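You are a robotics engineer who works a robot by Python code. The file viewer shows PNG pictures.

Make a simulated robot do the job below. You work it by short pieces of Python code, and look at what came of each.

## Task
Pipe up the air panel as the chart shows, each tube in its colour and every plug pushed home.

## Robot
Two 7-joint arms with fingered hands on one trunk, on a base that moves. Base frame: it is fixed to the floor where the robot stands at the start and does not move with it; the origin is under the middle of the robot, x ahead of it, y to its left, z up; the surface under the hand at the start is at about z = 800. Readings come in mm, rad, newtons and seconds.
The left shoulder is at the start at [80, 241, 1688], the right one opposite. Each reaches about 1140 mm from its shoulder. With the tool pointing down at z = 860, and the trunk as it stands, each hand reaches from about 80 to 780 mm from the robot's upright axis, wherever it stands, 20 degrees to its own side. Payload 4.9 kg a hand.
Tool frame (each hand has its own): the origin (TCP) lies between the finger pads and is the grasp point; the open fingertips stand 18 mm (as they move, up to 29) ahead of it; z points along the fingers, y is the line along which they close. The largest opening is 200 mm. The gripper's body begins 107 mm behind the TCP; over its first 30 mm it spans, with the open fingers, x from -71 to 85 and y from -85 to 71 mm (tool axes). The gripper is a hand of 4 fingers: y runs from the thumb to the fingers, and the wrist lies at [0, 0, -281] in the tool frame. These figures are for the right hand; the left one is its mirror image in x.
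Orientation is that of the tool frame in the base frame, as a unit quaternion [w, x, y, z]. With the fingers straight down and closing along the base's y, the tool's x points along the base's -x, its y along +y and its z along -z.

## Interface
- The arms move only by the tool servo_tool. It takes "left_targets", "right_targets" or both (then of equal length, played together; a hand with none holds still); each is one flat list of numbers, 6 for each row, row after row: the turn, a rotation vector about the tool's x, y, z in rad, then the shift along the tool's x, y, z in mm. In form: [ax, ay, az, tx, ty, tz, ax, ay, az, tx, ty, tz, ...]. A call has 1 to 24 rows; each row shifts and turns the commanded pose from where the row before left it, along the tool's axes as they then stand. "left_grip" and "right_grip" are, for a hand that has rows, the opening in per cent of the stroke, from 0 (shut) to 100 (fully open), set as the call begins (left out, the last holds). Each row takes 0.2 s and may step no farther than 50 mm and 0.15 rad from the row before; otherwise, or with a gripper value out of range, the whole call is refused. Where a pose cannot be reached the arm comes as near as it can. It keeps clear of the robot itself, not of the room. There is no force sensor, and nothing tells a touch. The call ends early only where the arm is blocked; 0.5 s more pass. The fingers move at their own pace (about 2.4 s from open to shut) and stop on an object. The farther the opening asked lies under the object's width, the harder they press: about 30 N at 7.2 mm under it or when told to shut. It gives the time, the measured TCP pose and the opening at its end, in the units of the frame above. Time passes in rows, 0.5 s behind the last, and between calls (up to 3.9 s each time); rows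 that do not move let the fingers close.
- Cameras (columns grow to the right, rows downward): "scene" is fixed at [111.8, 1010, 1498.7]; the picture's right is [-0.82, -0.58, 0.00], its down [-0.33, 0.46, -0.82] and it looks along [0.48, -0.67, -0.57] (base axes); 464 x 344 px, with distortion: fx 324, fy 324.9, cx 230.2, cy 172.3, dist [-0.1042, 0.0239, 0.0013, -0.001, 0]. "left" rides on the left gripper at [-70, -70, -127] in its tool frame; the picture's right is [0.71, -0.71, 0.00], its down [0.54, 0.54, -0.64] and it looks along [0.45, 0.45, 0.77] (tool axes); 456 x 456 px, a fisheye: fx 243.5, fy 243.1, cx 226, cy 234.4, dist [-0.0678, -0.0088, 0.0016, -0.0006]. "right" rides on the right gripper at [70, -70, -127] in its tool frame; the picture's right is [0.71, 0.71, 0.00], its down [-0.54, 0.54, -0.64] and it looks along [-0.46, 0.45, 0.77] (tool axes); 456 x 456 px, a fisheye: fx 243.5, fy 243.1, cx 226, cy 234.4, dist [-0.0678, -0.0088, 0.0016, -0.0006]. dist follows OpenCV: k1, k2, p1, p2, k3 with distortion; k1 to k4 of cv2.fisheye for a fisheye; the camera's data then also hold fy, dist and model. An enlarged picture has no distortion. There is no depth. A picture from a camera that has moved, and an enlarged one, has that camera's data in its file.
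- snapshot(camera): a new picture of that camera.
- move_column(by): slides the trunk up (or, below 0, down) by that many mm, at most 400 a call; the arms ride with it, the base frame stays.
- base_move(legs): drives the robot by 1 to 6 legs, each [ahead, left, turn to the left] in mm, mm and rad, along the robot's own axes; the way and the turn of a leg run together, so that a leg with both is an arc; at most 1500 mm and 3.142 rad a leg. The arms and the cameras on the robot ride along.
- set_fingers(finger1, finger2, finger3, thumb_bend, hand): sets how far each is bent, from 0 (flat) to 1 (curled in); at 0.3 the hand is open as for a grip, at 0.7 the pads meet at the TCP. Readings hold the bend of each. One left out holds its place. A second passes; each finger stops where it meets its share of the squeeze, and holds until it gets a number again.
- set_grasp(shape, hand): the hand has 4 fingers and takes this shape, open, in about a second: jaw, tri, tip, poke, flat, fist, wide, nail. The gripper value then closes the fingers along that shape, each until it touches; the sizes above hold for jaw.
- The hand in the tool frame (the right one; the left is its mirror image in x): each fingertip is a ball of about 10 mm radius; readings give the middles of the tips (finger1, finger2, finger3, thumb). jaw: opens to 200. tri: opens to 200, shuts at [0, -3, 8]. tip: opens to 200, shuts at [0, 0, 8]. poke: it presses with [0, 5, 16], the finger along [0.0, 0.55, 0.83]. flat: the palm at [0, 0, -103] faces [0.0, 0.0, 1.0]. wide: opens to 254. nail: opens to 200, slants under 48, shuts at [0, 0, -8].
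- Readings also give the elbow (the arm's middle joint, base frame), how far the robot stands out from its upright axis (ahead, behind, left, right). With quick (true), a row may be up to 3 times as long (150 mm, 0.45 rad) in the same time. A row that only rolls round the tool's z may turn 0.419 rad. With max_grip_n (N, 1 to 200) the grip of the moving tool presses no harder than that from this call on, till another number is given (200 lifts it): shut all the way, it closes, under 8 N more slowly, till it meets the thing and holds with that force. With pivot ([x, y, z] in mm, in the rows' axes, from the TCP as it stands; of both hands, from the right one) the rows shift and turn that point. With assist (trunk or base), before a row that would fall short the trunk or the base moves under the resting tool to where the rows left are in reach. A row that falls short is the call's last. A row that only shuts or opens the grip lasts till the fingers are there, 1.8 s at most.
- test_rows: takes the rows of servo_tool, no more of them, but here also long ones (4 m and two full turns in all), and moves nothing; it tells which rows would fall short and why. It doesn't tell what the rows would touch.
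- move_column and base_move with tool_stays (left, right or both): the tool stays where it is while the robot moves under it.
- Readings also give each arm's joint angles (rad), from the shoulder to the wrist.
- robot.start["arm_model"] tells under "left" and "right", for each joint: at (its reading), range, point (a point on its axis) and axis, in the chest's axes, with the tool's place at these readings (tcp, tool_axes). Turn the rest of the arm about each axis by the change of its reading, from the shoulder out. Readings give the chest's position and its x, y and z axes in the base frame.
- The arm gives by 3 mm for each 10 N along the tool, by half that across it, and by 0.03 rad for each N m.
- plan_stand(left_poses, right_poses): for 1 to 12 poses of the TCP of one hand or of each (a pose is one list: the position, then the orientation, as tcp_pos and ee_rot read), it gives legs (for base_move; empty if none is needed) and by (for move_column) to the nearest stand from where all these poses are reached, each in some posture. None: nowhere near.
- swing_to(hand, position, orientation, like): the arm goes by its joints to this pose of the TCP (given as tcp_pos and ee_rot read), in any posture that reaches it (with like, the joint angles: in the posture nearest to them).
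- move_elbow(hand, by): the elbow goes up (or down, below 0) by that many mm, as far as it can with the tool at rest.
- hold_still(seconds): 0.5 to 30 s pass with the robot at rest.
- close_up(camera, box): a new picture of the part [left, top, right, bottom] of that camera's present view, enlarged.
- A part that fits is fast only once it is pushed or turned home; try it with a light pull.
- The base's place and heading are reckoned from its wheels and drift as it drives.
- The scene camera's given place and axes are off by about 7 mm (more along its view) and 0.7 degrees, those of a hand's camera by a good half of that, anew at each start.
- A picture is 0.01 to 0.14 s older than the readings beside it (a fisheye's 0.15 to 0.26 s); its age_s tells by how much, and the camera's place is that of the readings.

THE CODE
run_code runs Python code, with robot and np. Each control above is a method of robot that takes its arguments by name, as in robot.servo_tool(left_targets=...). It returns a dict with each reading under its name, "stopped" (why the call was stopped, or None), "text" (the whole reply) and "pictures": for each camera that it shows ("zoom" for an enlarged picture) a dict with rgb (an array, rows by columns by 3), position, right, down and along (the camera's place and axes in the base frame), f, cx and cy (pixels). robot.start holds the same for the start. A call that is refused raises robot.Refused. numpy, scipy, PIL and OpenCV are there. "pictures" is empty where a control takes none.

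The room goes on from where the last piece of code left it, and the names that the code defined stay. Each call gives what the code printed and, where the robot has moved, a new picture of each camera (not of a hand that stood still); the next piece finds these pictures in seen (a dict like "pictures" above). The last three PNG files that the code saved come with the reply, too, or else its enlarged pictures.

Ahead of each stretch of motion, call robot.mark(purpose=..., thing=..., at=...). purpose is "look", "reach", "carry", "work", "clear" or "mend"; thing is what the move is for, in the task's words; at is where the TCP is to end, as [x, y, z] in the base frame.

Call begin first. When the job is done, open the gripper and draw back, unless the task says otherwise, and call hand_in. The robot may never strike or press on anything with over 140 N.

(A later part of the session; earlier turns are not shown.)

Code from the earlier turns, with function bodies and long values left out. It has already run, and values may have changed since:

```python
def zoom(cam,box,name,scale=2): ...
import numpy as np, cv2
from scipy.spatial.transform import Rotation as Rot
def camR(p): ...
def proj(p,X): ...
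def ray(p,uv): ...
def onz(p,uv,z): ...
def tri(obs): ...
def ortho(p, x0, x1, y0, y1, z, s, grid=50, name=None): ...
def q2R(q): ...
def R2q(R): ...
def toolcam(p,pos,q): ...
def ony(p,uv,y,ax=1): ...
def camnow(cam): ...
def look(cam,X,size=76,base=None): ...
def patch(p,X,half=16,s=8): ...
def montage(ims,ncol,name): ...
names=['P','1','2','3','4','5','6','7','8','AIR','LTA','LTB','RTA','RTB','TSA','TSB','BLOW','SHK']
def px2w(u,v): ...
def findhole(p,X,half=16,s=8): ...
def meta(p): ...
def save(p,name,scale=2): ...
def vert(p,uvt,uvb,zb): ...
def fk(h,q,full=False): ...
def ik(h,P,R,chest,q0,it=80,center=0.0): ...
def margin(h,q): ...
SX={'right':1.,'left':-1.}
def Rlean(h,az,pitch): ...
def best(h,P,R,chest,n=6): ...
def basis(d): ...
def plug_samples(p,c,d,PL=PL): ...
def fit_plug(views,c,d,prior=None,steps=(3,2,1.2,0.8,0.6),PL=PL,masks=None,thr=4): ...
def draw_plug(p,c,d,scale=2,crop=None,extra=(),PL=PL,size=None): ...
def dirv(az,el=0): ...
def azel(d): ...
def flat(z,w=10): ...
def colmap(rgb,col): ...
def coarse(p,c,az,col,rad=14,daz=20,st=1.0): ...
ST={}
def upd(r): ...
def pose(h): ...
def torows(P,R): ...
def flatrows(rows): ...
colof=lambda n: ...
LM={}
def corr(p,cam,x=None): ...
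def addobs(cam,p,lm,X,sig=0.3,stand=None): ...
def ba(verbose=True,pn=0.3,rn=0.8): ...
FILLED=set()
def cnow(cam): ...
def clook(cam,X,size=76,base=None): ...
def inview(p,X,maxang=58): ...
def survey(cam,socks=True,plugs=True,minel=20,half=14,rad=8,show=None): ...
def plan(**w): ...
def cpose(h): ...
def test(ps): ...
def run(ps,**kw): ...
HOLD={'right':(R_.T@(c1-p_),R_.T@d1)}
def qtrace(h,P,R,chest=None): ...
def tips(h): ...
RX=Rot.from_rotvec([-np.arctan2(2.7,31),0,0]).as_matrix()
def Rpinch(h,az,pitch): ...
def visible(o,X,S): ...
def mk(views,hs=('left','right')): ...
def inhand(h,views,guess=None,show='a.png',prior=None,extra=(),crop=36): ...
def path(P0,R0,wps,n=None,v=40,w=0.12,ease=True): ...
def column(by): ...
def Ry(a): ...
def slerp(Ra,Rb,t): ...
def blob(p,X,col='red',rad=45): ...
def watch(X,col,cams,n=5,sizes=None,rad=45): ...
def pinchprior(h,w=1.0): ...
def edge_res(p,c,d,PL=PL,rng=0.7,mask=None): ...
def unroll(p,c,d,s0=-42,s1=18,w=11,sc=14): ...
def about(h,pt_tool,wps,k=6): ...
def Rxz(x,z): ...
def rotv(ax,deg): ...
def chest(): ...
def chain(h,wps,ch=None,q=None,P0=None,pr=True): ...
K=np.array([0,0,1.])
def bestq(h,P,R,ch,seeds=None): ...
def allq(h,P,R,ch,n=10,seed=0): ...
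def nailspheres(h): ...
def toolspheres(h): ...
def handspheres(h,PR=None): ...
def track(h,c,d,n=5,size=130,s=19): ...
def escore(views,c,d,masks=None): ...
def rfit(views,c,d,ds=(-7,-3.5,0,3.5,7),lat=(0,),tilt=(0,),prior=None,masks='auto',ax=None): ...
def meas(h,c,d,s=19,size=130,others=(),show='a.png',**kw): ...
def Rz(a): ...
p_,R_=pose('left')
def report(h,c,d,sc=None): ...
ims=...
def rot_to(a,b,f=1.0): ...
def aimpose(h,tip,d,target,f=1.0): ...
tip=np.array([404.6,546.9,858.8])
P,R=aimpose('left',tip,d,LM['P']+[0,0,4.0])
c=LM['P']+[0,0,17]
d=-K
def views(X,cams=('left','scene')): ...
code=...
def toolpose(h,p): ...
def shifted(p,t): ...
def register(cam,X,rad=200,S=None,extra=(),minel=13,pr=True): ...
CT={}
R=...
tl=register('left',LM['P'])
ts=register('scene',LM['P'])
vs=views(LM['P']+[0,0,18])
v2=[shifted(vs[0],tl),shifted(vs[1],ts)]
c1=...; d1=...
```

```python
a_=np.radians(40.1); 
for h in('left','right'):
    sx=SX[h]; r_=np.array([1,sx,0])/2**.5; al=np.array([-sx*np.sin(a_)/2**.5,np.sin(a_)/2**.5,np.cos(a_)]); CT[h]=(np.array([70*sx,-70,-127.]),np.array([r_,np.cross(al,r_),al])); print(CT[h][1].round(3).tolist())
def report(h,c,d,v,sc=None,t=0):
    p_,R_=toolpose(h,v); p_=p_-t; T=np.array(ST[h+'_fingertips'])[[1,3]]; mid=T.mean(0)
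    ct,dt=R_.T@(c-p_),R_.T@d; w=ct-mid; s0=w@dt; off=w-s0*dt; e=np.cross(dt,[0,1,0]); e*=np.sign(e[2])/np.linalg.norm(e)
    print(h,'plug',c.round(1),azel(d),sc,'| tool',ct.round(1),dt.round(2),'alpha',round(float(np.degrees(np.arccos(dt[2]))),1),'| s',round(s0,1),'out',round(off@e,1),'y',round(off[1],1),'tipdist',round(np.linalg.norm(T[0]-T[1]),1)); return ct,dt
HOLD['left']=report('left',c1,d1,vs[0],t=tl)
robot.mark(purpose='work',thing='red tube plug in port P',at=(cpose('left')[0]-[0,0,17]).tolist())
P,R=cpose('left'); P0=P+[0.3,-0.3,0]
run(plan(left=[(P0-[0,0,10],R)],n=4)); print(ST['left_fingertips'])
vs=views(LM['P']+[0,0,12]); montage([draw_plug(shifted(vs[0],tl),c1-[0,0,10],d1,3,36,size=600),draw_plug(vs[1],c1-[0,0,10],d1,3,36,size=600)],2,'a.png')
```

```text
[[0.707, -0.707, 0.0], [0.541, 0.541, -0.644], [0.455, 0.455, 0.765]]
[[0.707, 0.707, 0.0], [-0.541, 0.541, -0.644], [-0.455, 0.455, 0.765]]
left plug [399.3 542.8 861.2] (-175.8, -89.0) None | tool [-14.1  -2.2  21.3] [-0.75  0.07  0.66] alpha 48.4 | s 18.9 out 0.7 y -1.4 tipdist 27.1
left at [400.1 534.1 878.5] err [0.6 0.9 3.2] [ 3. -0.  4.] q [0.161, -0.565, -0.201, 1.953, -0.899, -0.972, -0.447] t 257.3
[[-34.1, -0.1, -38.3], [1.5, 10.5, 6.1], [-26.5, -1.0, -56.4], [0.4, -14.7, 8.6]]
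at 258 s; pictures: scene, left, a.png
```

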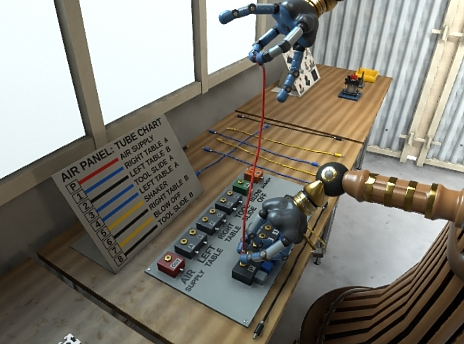

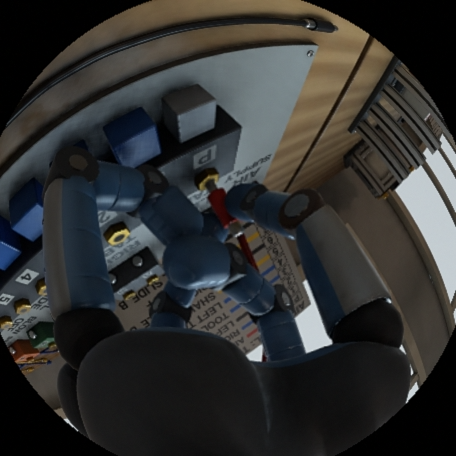

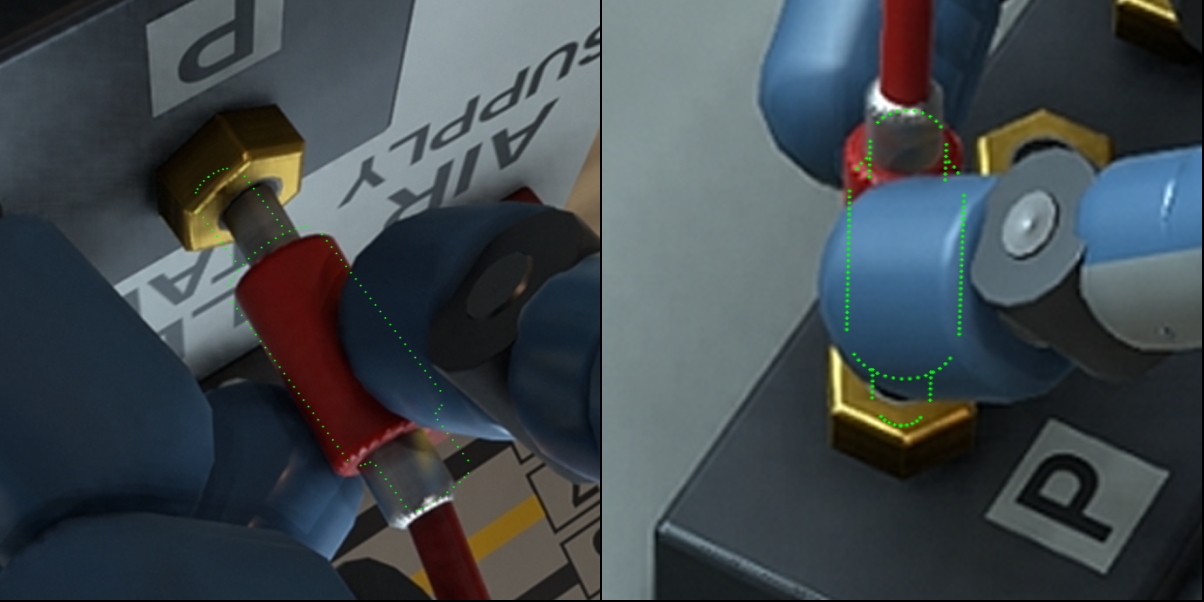

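```python
def mk(views,hs=('left','right')):
    S=np.concatenate([handspheres(h) for h in hs]); N=np.array([LM[n] for n in names])
    return [(lambda X,s,k,o=v['position']: visible(o,X,S)&~((X[:,2]<845.3)&(np.linalg.norm(X[:,None,:2]-N[None,:,:2],axis=2).min(1)<9))) for v in views]
def atsock(h,n,c,d,cams=('scene',),show='a.png',**kw):
    X=LM[n]+[0,0,14]; cs=(h,)+tuple(cams); ts_=[register(cam,LM[n],pr=cam==h) for cam in cs]; vs=views(X,cs); v2=[shifted(v,t) for v,t in zip(vs,ts_)]
    kw.setdefault('ds',(-3,0,3))
    for v_ in ([v2[:1],v2] if cams else [v2]):
        c1,d1,sc=rfit(v_,c,d,**kw); ct,dt=report(h,c1,d1,vs[0],sc,ts_[0]); e=c1+13*d1-LM[n]
        print('   tip-hole',e.round(1),'axis at mouth',(c1+d1*(c1[2]-LM[n][2])/-d1[2]-LM[n])[:2].round(1),'gap',round(c1[2]-LM[n][2],1))
    HOLD[h]=(ct,dt); montage([draw_plug(v,c1,d1,3,36,size=520,extra=[LM[n]]) for v in v2],3,show)
    return c1,d1,ts_[0],vs[0]
c2,d2,tl,v=atsock('left','P',LM['P']+[0,0,10],dirv(-50,-84),lat=(-1,1))
print(toolpose('left',v)[0]-tl,cpose('left')[0])
```

```text
reg left [0.4 2.6 0.5] sd [2.3 0.3 1.1] [('2', 0.0)]
left plug [402.4 541.7 853. ] (76.5, -82.2) 24.5 | tool [-12.4  -0.5  21.4] [-0.65  0.01  0.76] alpha 40.8 | s 19.4 out -0.9 y 1.3 tipdist 25.3
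   tip-hole [ 3.5  1.  -4.2] axis at mouth [3.3 0.4] gap 8.7
left plug [404.4 542.5 852.2] (60.0, -82.3) 15.8 | tool [-11.6   0.4  23.3] [-0.64  0.05  0.76] alpha 40.2 | s 20.4 out 0.7 y 1.5 tipdist 25.3
   tip-hole [ 5.9  1.5 -4.9] axis at mouth [5.6 1. ] gap 8.0
[399.09951638 534.63003719 876.45083034] [399.52010546 533.23452858 875.33599916]
at 258 s; pictures: a.png
```

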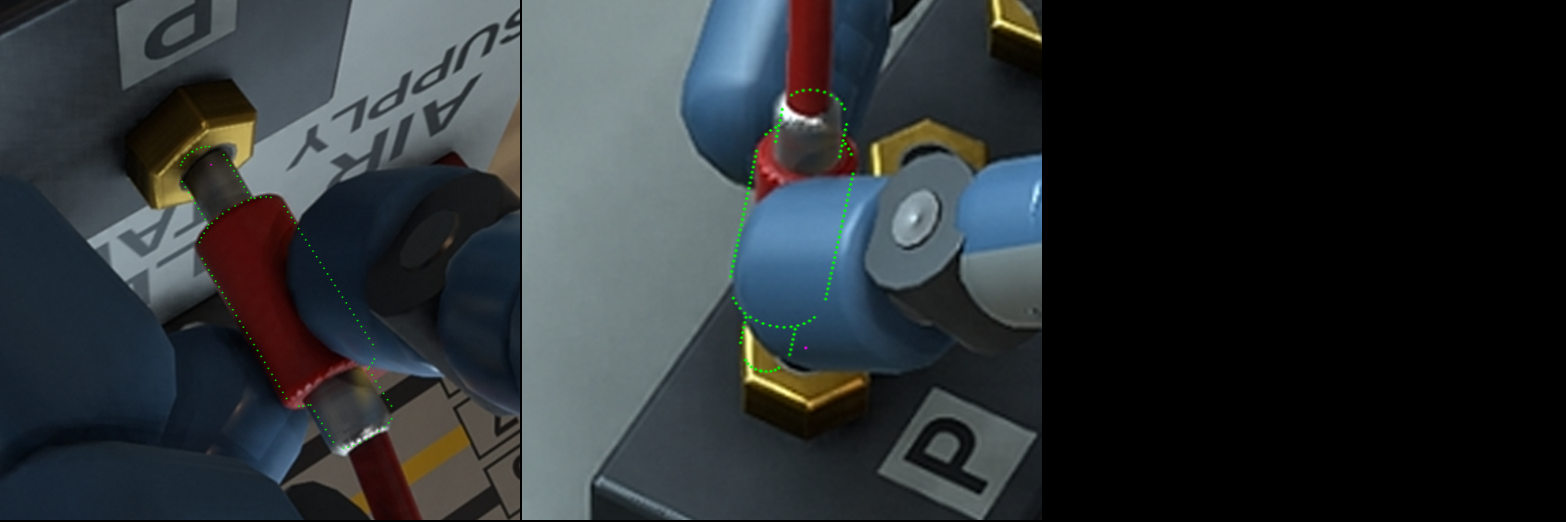

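```python
r=upd(robot.hold_still(seconds=0.5)); print(ST['left_fingertips'],ST['left_bend'],pose('left')[0]-cpose('left')[0])
vs=views(LM['P']+[0,0,22],('left','scene','right'))
montage([cv2.resize(v['rgb'],None,fx=1.3,fy=1.3,interpolation=cv2.INTER_CUBIC) for v in vs],3,'a.png')
print(robot.snapshot(camera='left').keys())
```

```text
[[-34.1, -0.1, -38.3], [-0.3, 13.9, 7.8], [-26.5, -1.0, -56.4], [0.4, -10.5, 9.6]] [0.75, 0.69, 1.0, 0.7] [0.37989454 0.96547142 3.16400084]
dict_keys(['stopped', 'text', 'taken', 'pictures'])
at 259 s; pictures: scene, a.png
```

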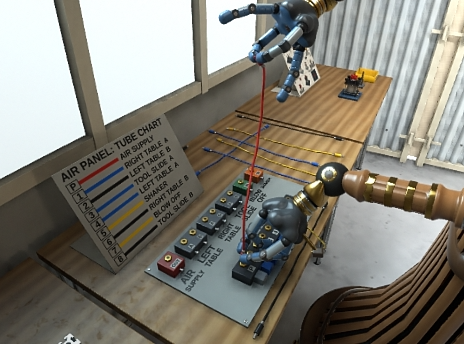

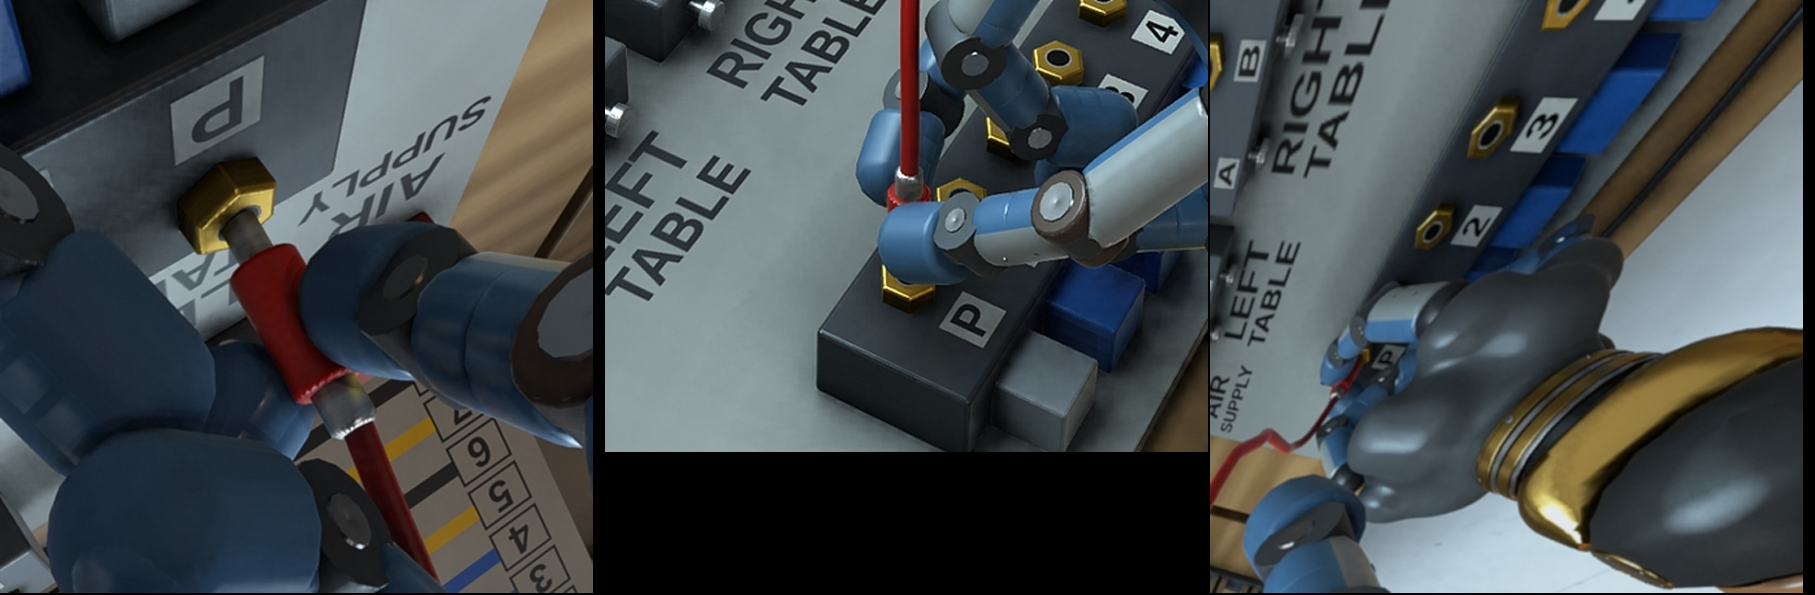

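```python
P,R=cpose('left'); P1=P-3.4*dirv(-40)
run(plan(left=[(P1,R),(P1-[0,0,4],R)],n=4,ease=False)); print(ST['left_fingertips'])
r=upd(robot.hold_still(seconds=0.5)); print(ST['left_fingertips'],pose('left')[0]-cpose('left')[0])
def holeprior(n,sg=1.0): return lambda c,d: (c+d*(c[2]-LM[n][2])/-d[2]-LM[n])[:2]/sg
c2,d2,tl,v=atsock('left','P',LM['P']+[0,0,6],-K,cams=(),prior=holeprior('P'))
```

```text
left at [396.8 538.4 875.4] err [-0.1  3.   4.1] [0. 1. 3.] q [0.161, -0.572, -0.192, 1.95, -0.897, -0.96, -0.442] t 260.0
[[-34.1, -0.1, -38.3], [2.4, 14.1, 8.1], [-26.5, -1.0, -56.4], [-0.7, -11.8, 8.2]]
[[-34.1, -0.1, -38.3], [2.4, 14.1, 8.1], [-26.5, -1.0, -56.4], [-0.7, -11.8, 8.2]] [-0.11555436  2.97999354  4.06400084]
reg left [1.  0.4 2.1] sd [2.3 0.3 1. ] [('2', 0.0)]
left plug [400.6 542.4 850.5] (74.4, -88.6) 27.6 | tool [-12.3   1.8  20.8] [-0.72  0.07  0.69] alpha 46.6 | s 18.2 out 0.1 y -0.6 tipdist 26.1
   tip-hole [ 1.3  0.2 -6.8] axis at mouth [1.3 0. ] gap 6.2
at 261 s; pictures: scene, left, a.png
```

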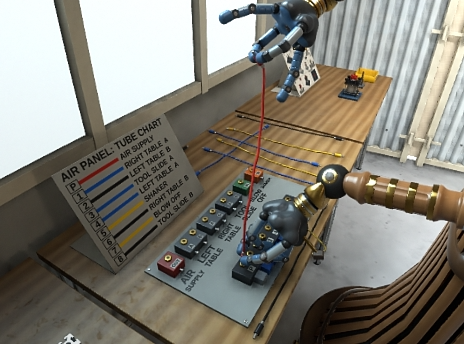

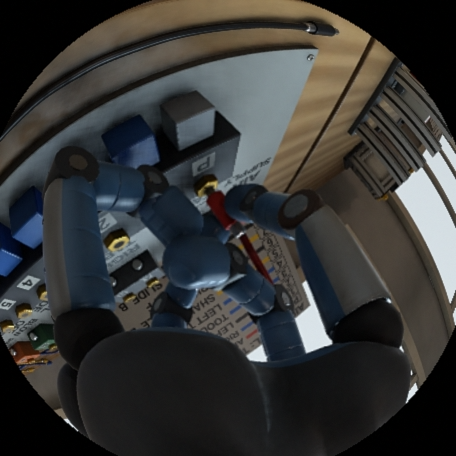

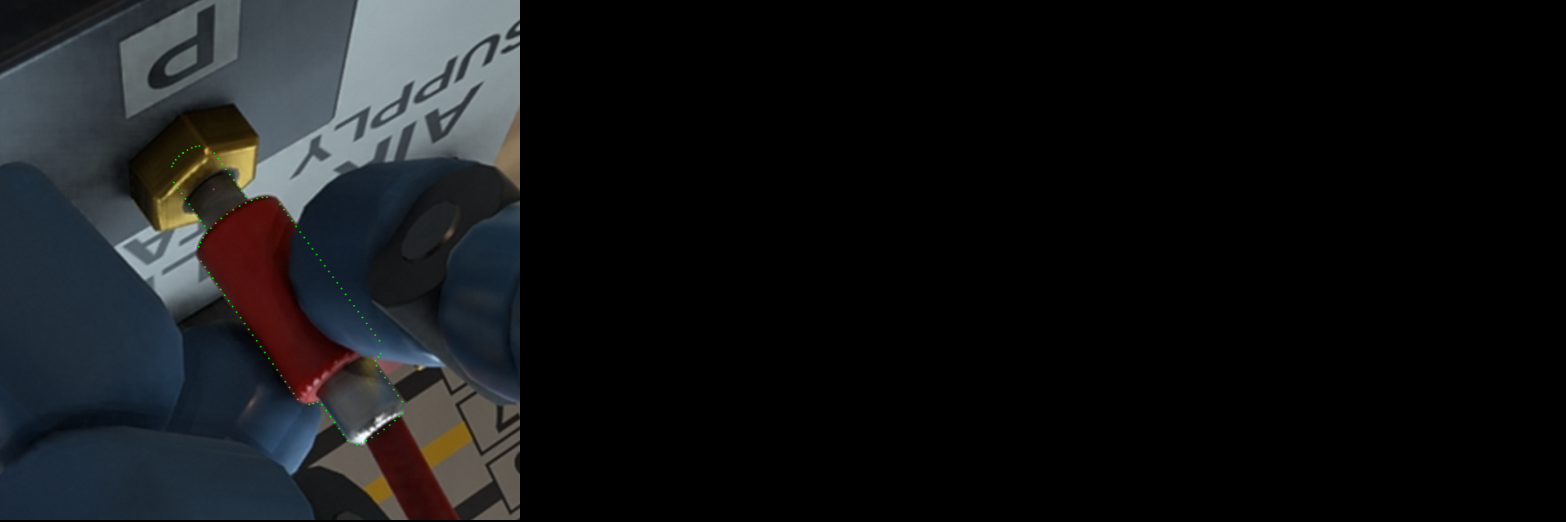

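```python
P,R=cpose('left')
run(plan(left=[(P-[0,0,7],R)],n=4,ease=False)); print(ST['left_fingertips'])
c2,d2,tl,v=atsock('left','P',LM['P']+[0,0,2],-K,cams=(),prior=holeprior('P'))
vs=views(LM['P']+[0,0,12],('left','scene'));montage([cv2.resize(v['rgb'],None,fx=1.3,fy=1.3,interpolation=cv2.INTER_CUBIC) for v in vs],3,'b.png')
```

```text
left at [397.9 537.1 866.7] err [1.  1.7 2.4] [ 2. -0.  5.] q [0.161, -0.565, -0.192, 1.927, -0.908, -0.951, -0.426] t 262.1
[[-34.1, -0.1, -38.3], [2.0, 13.1, 6.4], [-26.5, -1.0, -56.4], [-0.2, -10.1, 7.8]]
reg left [0.1 1.  0. ] sd [2.3 0.3 0.9] [('2', 0.0)]
left plug [400.  542.1 848.6] (110.3, -87.8) 26.0 | tool [-8.6  1.9 16. ] [-0.73  0.05  0.69] alpha 46.8 | s 13.0 out 0.0 y -0.2 tipdist 23.3
   tip-hole [ 0.5  0.1 -8.6] axis at mouth [ 0.6 -0.2] gap 4.4
at 263 s; pictures: scene, left, a.png, b.png
```

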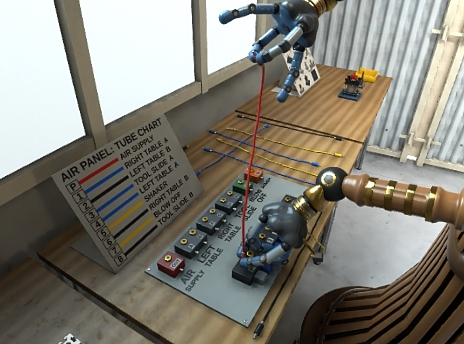

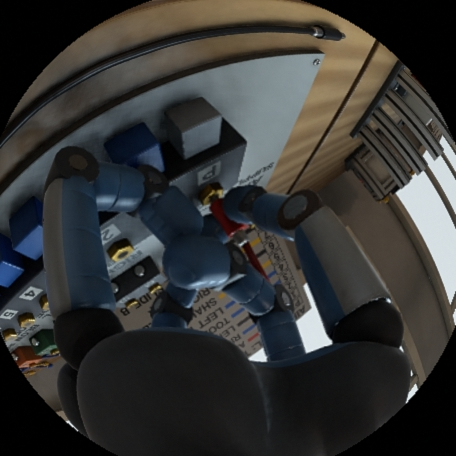

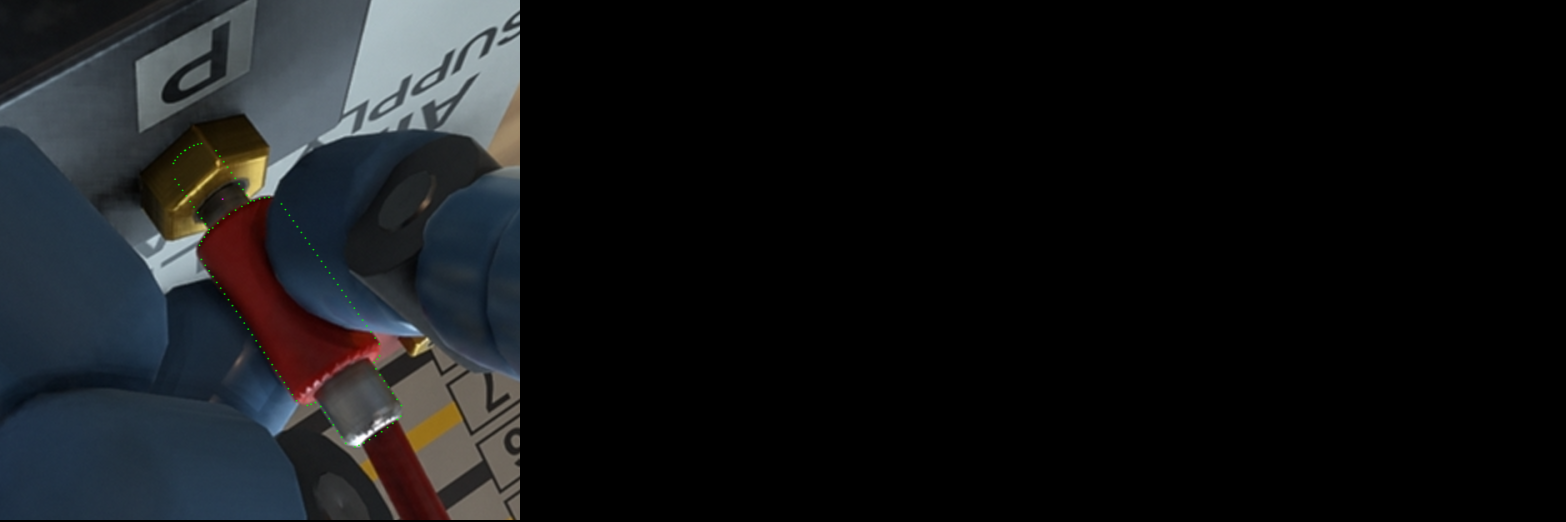

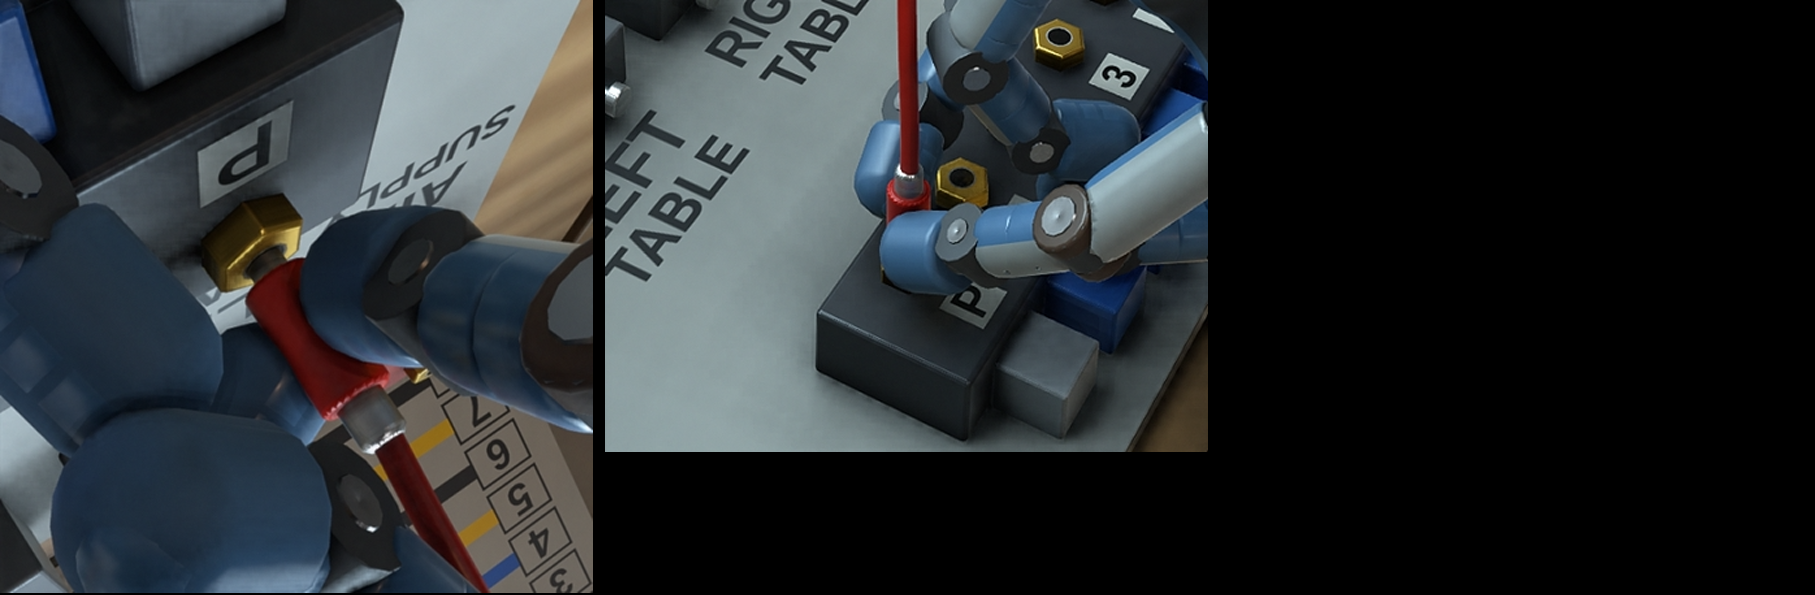

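```python
P,R=cpose('left')
run(plan(left=[(P+[0,0,1],R)],n=1),max_grip_n=30)
upd(robot.set_fingers(hand='left',finger2=0.8,thumb_bend=0.73)); print(ST['left_fingertips'])
run(plan(left=[(P-[0,0,7],R)],n=3,ease=False)); print(ST['left_fingertips'])
c2,d2,tl,v=atsock('left','P',LM['P']+[0,0,2],-K,cams=(),prior=holeprior('P'))
vs=views(LM['P']+[0,0,12],('left','scene'));montage([cv2.resize(v['rgb'],None,fx=1.3,fy=1.3,interpolation=cv2.INTER_CUBIC) for v in vs],3,'b.png')
```

```text
left at [394.8 540.8 867.1] err [-2.1  5.4  1.8] [ 2. -0.  5.] q [0.161, -0.567, -0.188, 1.929, -0.906, -0.951, -0.428] t 263.4
[[-34.1, -0.1, -38.3], [1.3, 10.4, 5.0], [-26.5, -1.0, -56.4], [-0.5, -11.5, 10.0]]
left at [397.1 537.1 863.5] err [0.2 1.7 6.2] [-3.  7.  5.] q [0.161, -0.56, -0.187, 1.923, -0.888, -0.951, -0.44] t 266.0
[[-33.3, 0.5, -39.5], [3.6, 11.1, 6.4], [-25.8, 0.2, -57.7], [0.1, -10.5, 9.3]]
reg left [0.5 0.9 1. ] sd [2.3 0.3 0.9] [('2', 0.0)]
left plug [399.9 542.  848.1] (61.0, -86.5) 24.4 | tool [-6.8  1.1 14.2] [-0.69  0.06  0.72] alpha 43.7 | s 10.6 out -1.9 y 0.2 tipdist 22.1
   tip-hole [ 0.9  0.2 -9.2] axis at mouth [ 0.6 -0.3] gap 3.8
at 266 s; pictures: scene, a.png, b.png
```

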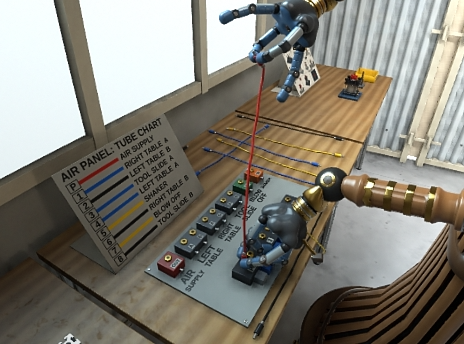

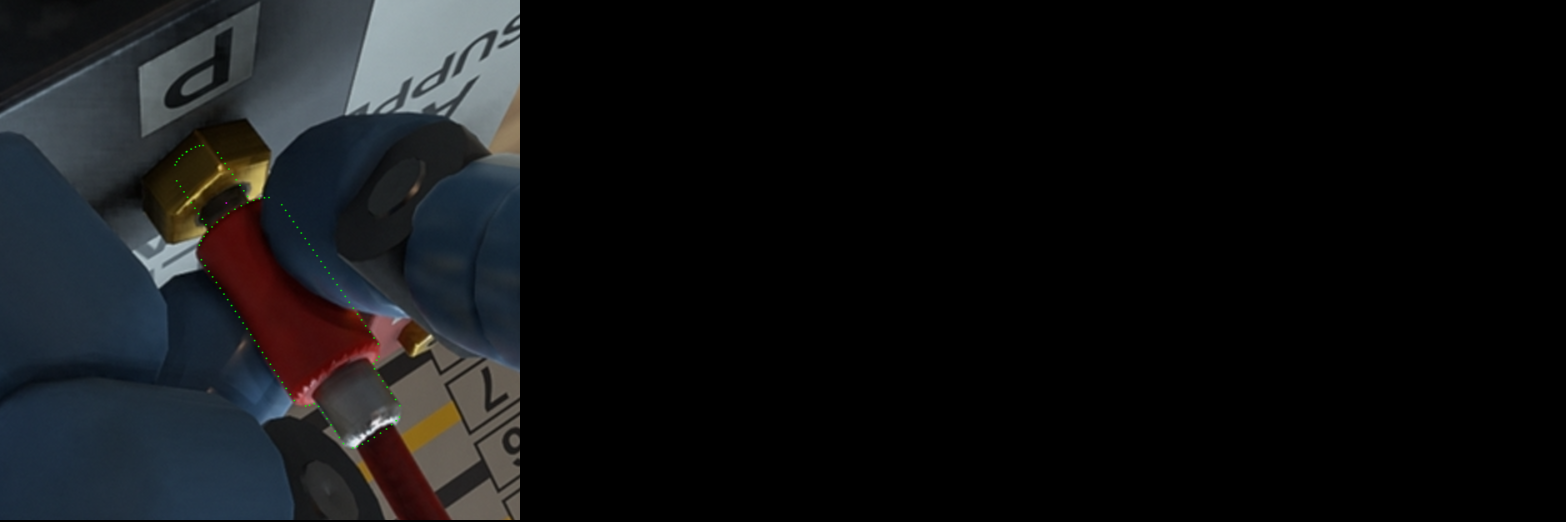

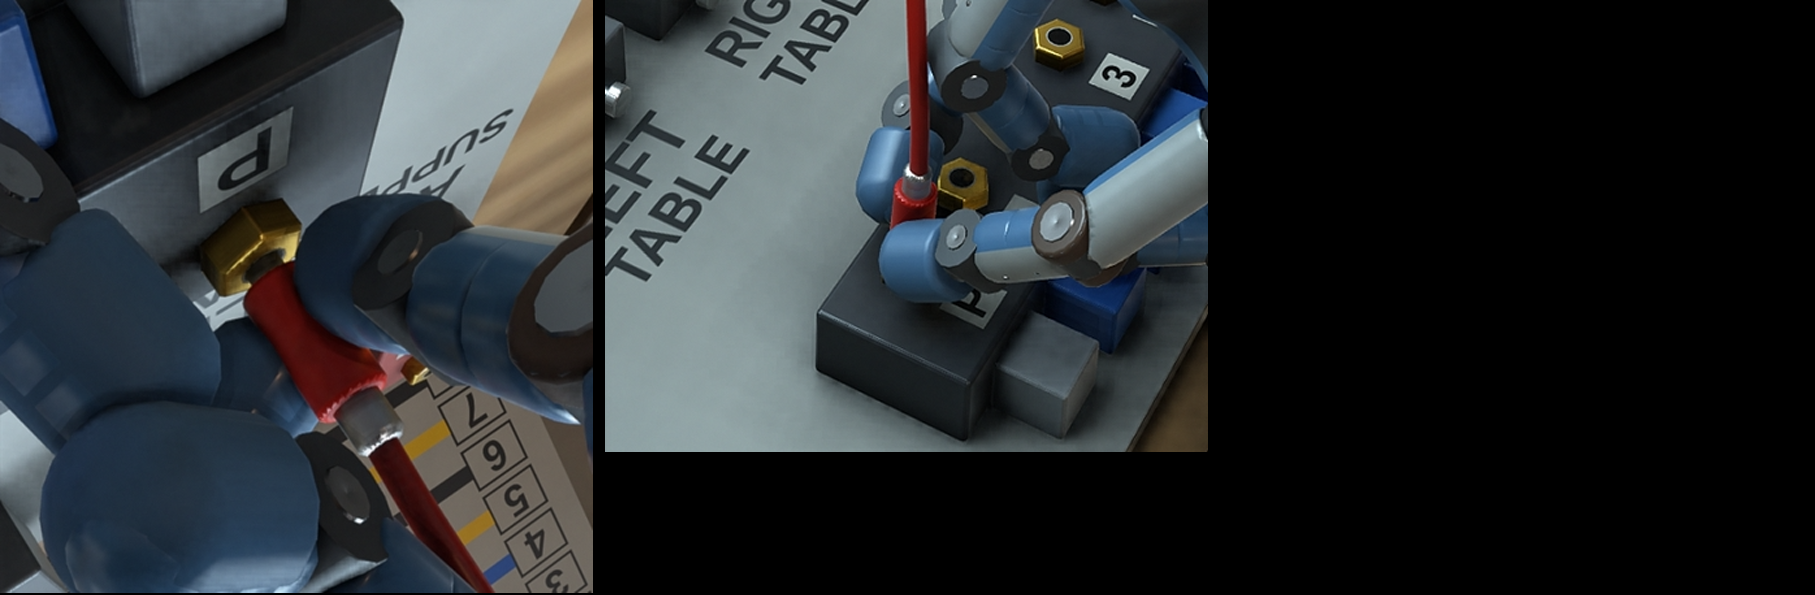

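```python
P,R=cpose('left')
run(plan(left=[(P+[0,0,5],R)],n=1))
upd(robot.set_fingers(hand='left',finger2=0.67,thumb_bend=0.65)); print(ST['left_fingertips'])
run(plan(left=[(P+[0,0,28],R)],n=4)); print(ST['left_fingertips'])
c2,d2,tl,v=atsock('left','P',LM['P']+[0,0,4],-K,cams=('scene',),prior=holeprior('P'))
```

```text
left at [396.3 539.7 864.5] err [-0.6  4.3  2.2] [-4.  6.  9.] q [0.161, -0.564, -0.19, 1.925, -0.897, -0.953, -0.431] t 266.9
[[-33.6, -0.2, -40.0], [1.9, 17.9, 6.4], [-25.8, 0.2, -57.7], [0.3, -30.6, 12.9]]
left at [397.4 537.2 887.8] err [0.5 1.8 2.5] [ 0. -1.  5.] q [0.155, -0.579, -0.192, 1.986, -0.883, -0.983, -0.466] t 269.2
[[-34.4, 0.5, -39.8], [0.7, 17.8, 8.0], [-25.8, 0.2, -57.7], [-0.4, -19.9, 5.9]]
reg left [0.4 0.3 0.6] sd [2.2 0.3 1.2] [('2', 0.0)]
left plug [399.8 542.1 848.3] (49.0, -87.5) 23.9 | tool [-22.7   2.6  29.9] [-0.71  0.08  0.7 ] alpha 45.2 | s 32.6 out 0.1 y 1.1 tipdist 37.8
   tip-hole [ 0.9  0.  -8.9] axis at mouth [ 0.6 -0.3] gap 4.1
left plug [397.6 541.1 848.8] (-175.2, -86.9) 21.2 | tool [-23.9   1.7  28. ] [-0.76  0.04  0.64] alpha 49.9 | s 32.0 out 0.6 y 1.3 tipdist 37.8
   tip-hole [-2.4 -1.4 -8.4] axis at mouth [-1.9 -1.4] gap 4.6
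at 269 s; pictures: scene, left, a.png
```

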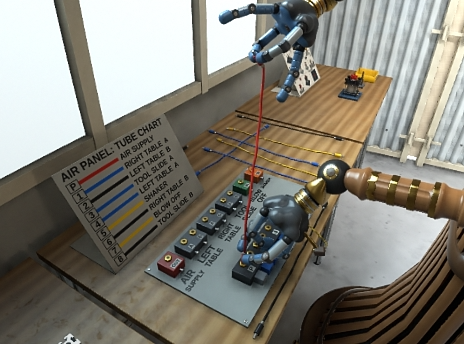

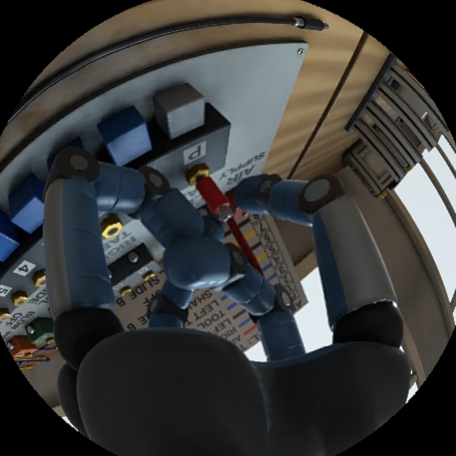

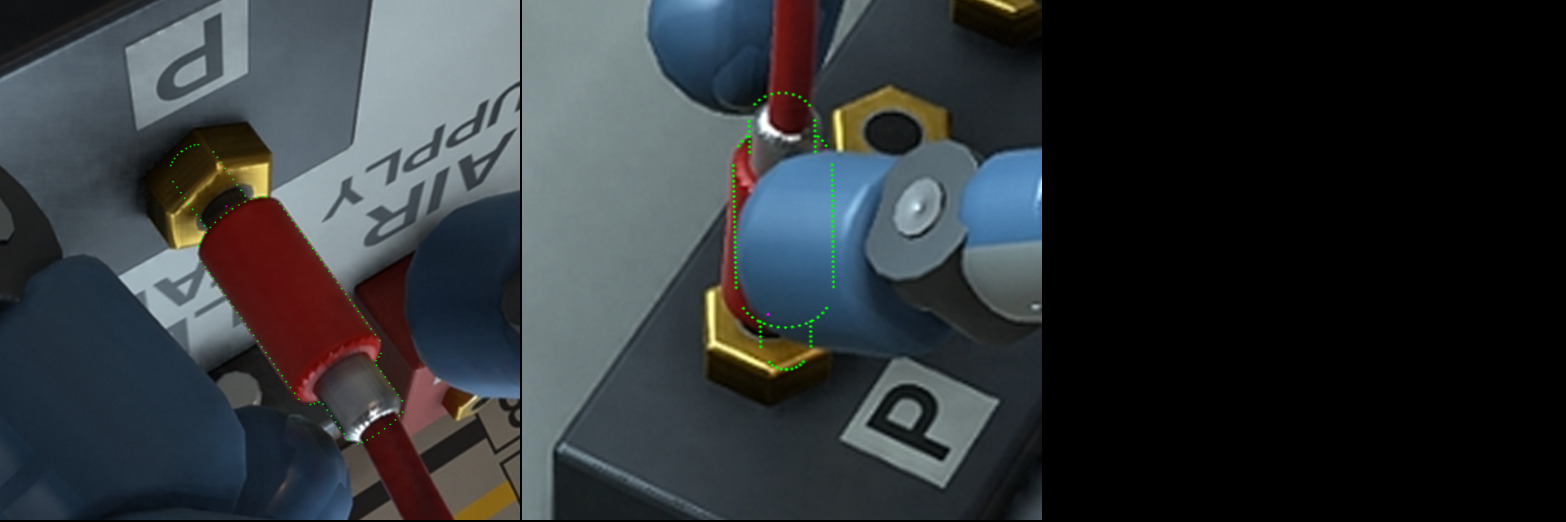

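```python
P,R=cpose('left')
upd(robot.set_fingers(hand='left',finger2=0.78,thumb_bend=0.72)); print(ST['left_fingertips'])
run(plan(left=[(P-[0,0,10],R)],n=4,ease=False)); print(ST['left_fingertips'])
c2,d2,tl,v=atsock('left','P',LM['P']+[0,0,2],-K,cams=(),prior=holeprior('P'))
vs=views(LM['P']+[0,0,12],('left','scene'));montage([cv2.resize(v['rgb'],None,fx=1.3,fy=1.3,interpolation=cv2.INTER_CUBIC) for v in vs],3,'b.png')
```

```text
[[-34.4, 0.5, -39.8], [-0.1, 13.5, 4.9], [-25.8, 0.2, -57.7], [-0.7, -8.0, 9.8]]
left at [398.6 537.  880.6] err [1.7 1.6 5.3] [ 9. -3.  8.] q [0.157, -0.571, -0.195, 1.96, -0.902, -0.974, -0.447] t 271.9
[[-34.4, 0.5, -39.8], [1.7, 9.5, 3.5], [-25.8, 0.2, -57.7], [0.5, -13.8, 10.1]]
reg left [0.5 0.7 0.9] sd [2.3 0.3 1.1] [('2', 0.0)]
left plug [399.2 542.3 843.7] (-155.8, -76.3) 18.8 | tool [-22.2   2.9  29.2] [-0.87 -0.01  0.49] alpha 60.5 | s 31.3 out 8.0 y 5.4 tipdist 24.2
   tip-hole [ -3.   -1.5 -13.2] axis at mouth [-0.  -0.1] gap -0.6
at 273 s; pictures: scene, left, a.png, b.png
```

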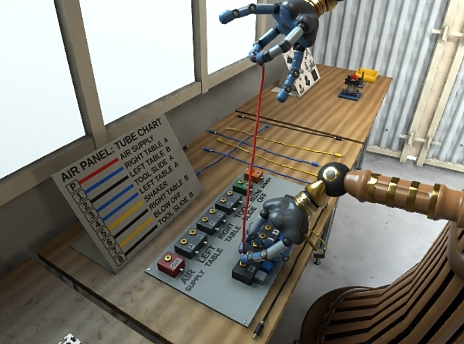

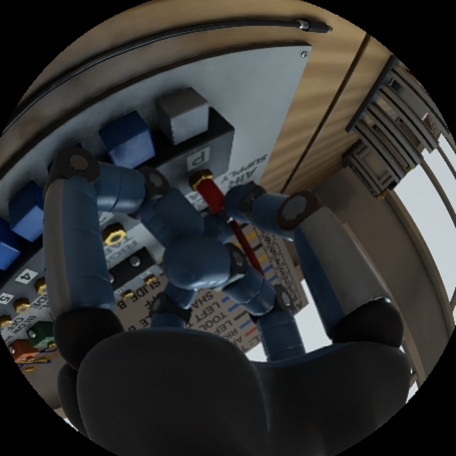

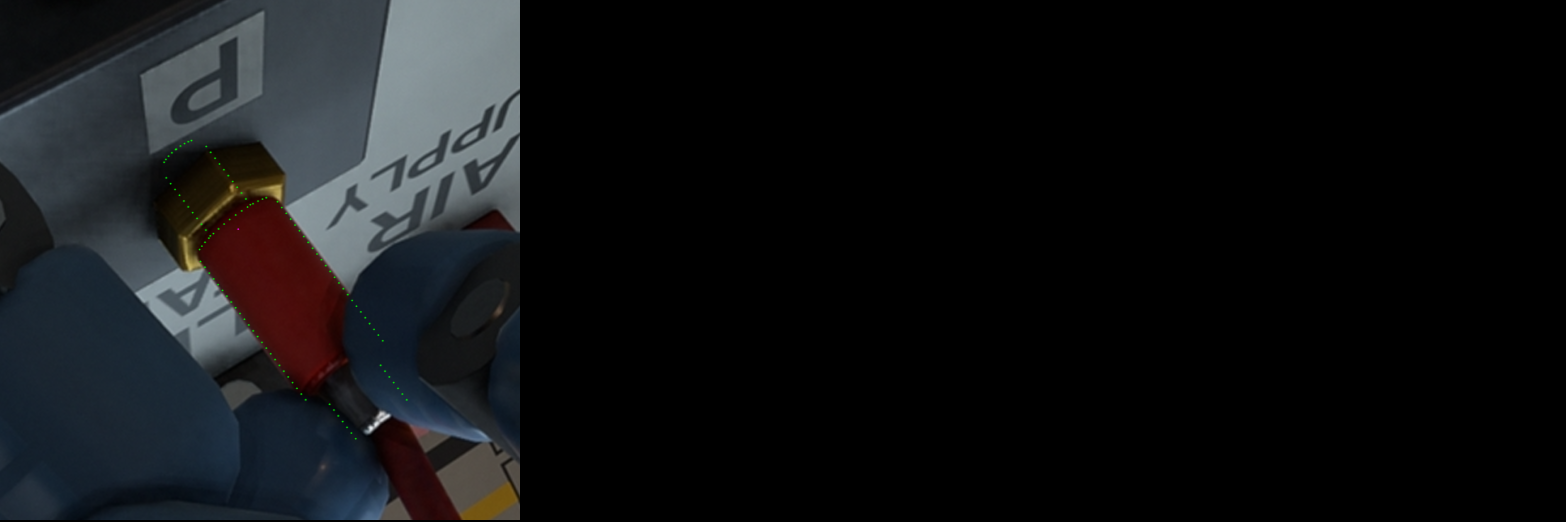

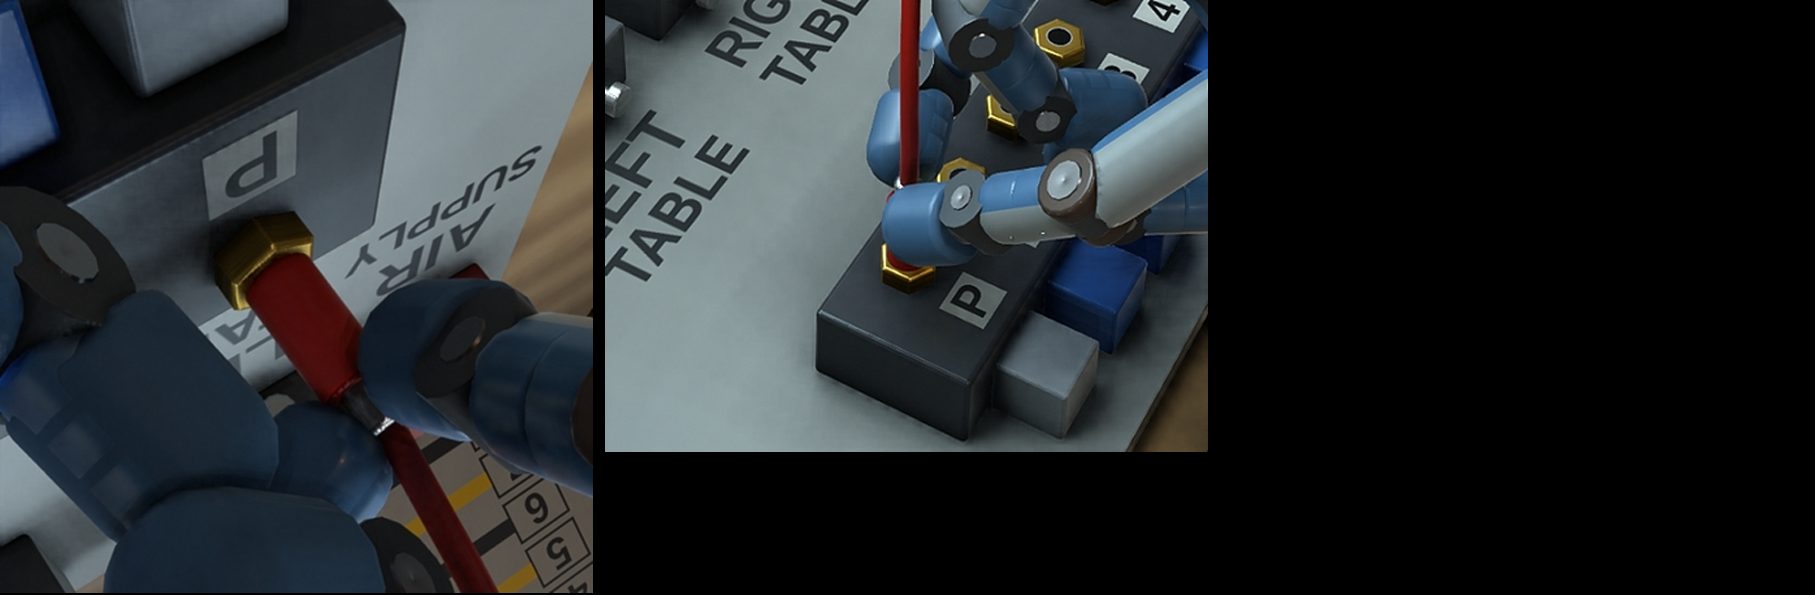

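```python
P,R=cpose('left')
run(plan(left=[(P+[0,0,8],R)],n=3,ease=False)); print(ST['left_fingertips'])
vs=views(LM['P']+[0,0,12],('left','scene'));montage([cv2.resize(v['rgb'],None,fx=1.3,fy=1.3,interpolation=cv2.INTER_CUBIC) for v in vs],2,'b.png')
```

```text
left at [395.7 536.8 882.6] err [-1.2  1.4 -0.7] [2. 2. 4.] q [0.154, -0.578, -0.19, 1.976, -0.885, -0.979, -0.461] t 273.8
[[-34.4, 0.5, -39.8], [1.3, 11.4, 4.7], [-25.8, 0.2, -57.7], [-0.2, -9.1, 8.6]]
at 274 s; pictures: scene, b.png
```

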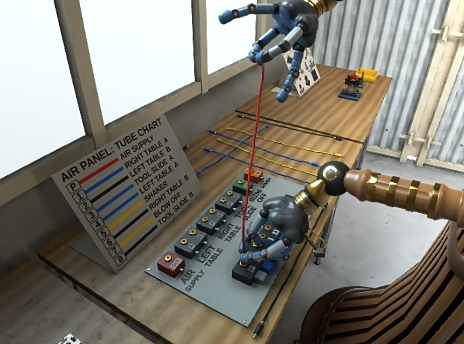

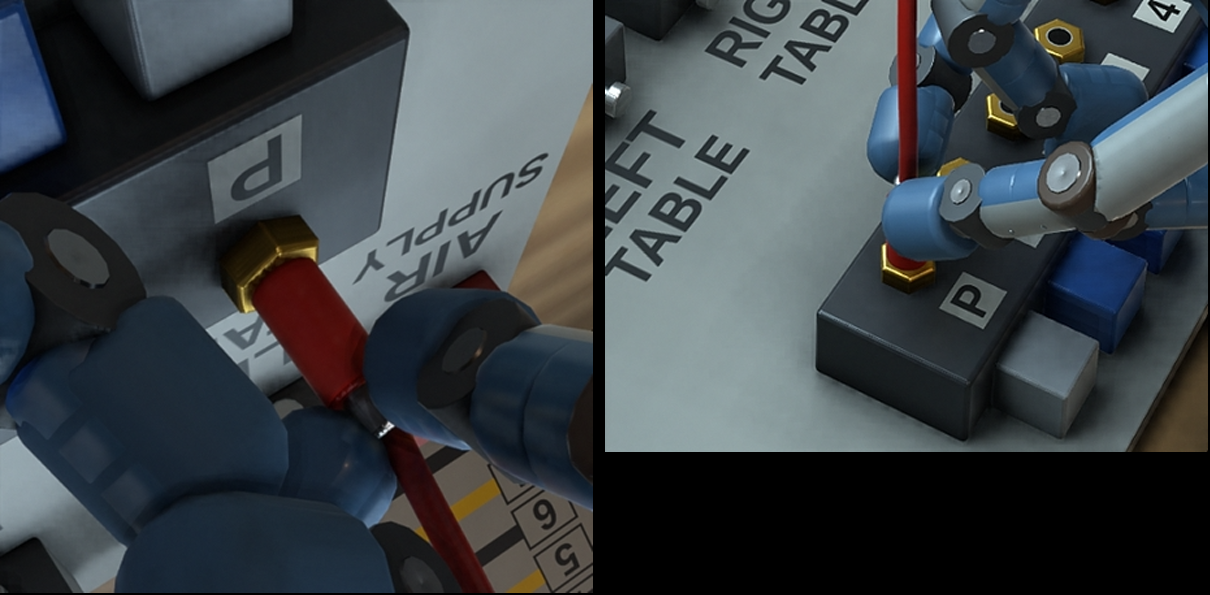

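```python
FILLED.add('P')
code='''
def mindist(SA,SB):
    D=np.linalg.norm(SA[:,None,:3]-SB[None,:,:3],axis=2)-SA[:,None,3]-SB[None,:,3]; i,j=np.unravel_index(D.argmin(),D.shape); return round(float(D.min()),1),i,j
def tubeline(p0,t0,p1,t1,L=453,n=40):
    """cubic from p0 (leaving along t0) to p1 (arriving along t1) with the tube's length"""
    u=np.linspace(0,1,n)[:,None]; lo,hi=1,3000
    for _ in range(25):
        m=(lo+hi)/2; X=(2*u**3-3*u**2+1)*p0+(u**3-2*u**2+u)*m*t0+(3*u**2-2*u**3)*p1+(u**3-u**2)*m*t1
        if np.linalg.norm(np.diff(X,axis=0),axis=1).sum()>L: hi=m
        else: lo=m
    return np.c_[X,np.full(n,3.)]
def Rgrab(d,side,alpha=48):
    """left slim hand: plug direction d, hand on the given side"""
    e=np.array(side,float); e=e-d*(e@d); e/=np.linalg.norm(e); a=np.radians(alpha)
    z=d*np.cos(a)-e*np.sin(a); x=-(d*np.sin(a)+e*np.cos(a)); return np.array([x,np.cross(z,x),z]).T@RX
'''
exec(code); open('helper.py','a').write(code)
print(np.abs(Rgrab(-K,dirv(-130))-Rpinch('left',-130,48)).max())
p_,R_=pose('right'); zr=clook('right',p_,120); dt=np.array([-0.92,0,-0.39])
c,d,sc=rfit([zr],p_+R_@(np.array([0,0,-8])+9*dt),R_@dt,ds=(-2,2),tilt=(-10,0,10),ax=R_[:,1]); HOLD['right']=report('right',c,d,zr,sc)
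montage([draw_plug(zr,c,d,3,36,size=520)],1,'a.png')
ctR,dtR=HOLD['right']; piv=np.degrees(np.arcsin(-dtR[2]))
chi=-32; dA=dirv(chi,-8); cA=LM['P']+295*dirv(chi)+[0,0,330]
RR=Rxz(-dA,dirv(chi+90))@Ry(piv); PR=cA-RR@ctR; print(azel(RR@dtR),azel(RR[:,2]),PR)
for off in (0,10,20,30):
  for s_ in (21,30):
    RL=Rgrab(dA,K*np.cos(np.radians(off))+dirv(chi+90)*np.sin(np.radians(off))); PLh=cA-s_*dA-RL@[0,0,7.5]
    SL,SR=handspheres('left',(PLh,RL)),handspheres('right',(PR,RR)); print(off,s_,mindist(SL,SR),mindist(SL[56:],SR),mindist(SL,SR[40:]))
```

```text
0.0
right plug [ 511.3  356.4 1308.3] (40.3, 53.9) 17.9 | tool [-8.5 -0.8 -4.2] [-1.    0.01 -0.03] alpha 91.5 | s 8.4 out 4.9 y -1.4 tipdist 28.3
(-32.0, -7.3) (59.5, 0.2) [ 644.47885202  394.03078334 1176.27623708]
0 21 (-4.4, np.int64(42), np.int64(8)) (1.2, np.int64(15), np.int64(43)) (1.2, np.int64(71), np.int64(3))
0 30 (-3.0, np.int64(71), np.int64(43)) (-3.0, np.int64(15), np.int64(43)) (-3.0, np.int64(71), np.int64(3))
10 21 (-3.9, np.int64(20), np.int64(4)) (2.8, np.int64(15), np.int64(43)) (2.8, np.int64(71), np.int64(3))
10 30 (-1.8, np.int64(71), np.int64(42)) (-1.8, np.int64(15), np.int64(42)) (-1.8, np.int64(71), np.int64(2))
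20 21 (-5.6, np.int64(20), np.int64(4)) (3.8, np.int64(15), np.int64(42)) (3.8, np.int64(71), np.int64(2))
20 30 (-0.9, np.int64(71), np.int64(42)) (-0.9, np.int64(15), np.int64(42)) (-0.9, np.int64(71), np.int64(2))
30 21 (-7.1, np.int64(20), np.int64(4)) (4.5, np.int64(15), np.int64(42)) (4.5, np.int64(71), np.int64(2))
30 30 (-0.9, np.int64(71), np.int64(41)) (-0.9, np.int64(15), np.int64(41)) (-0.9, np.int64(71), np.int64(1))
at 274 s; pictures: a.png
```

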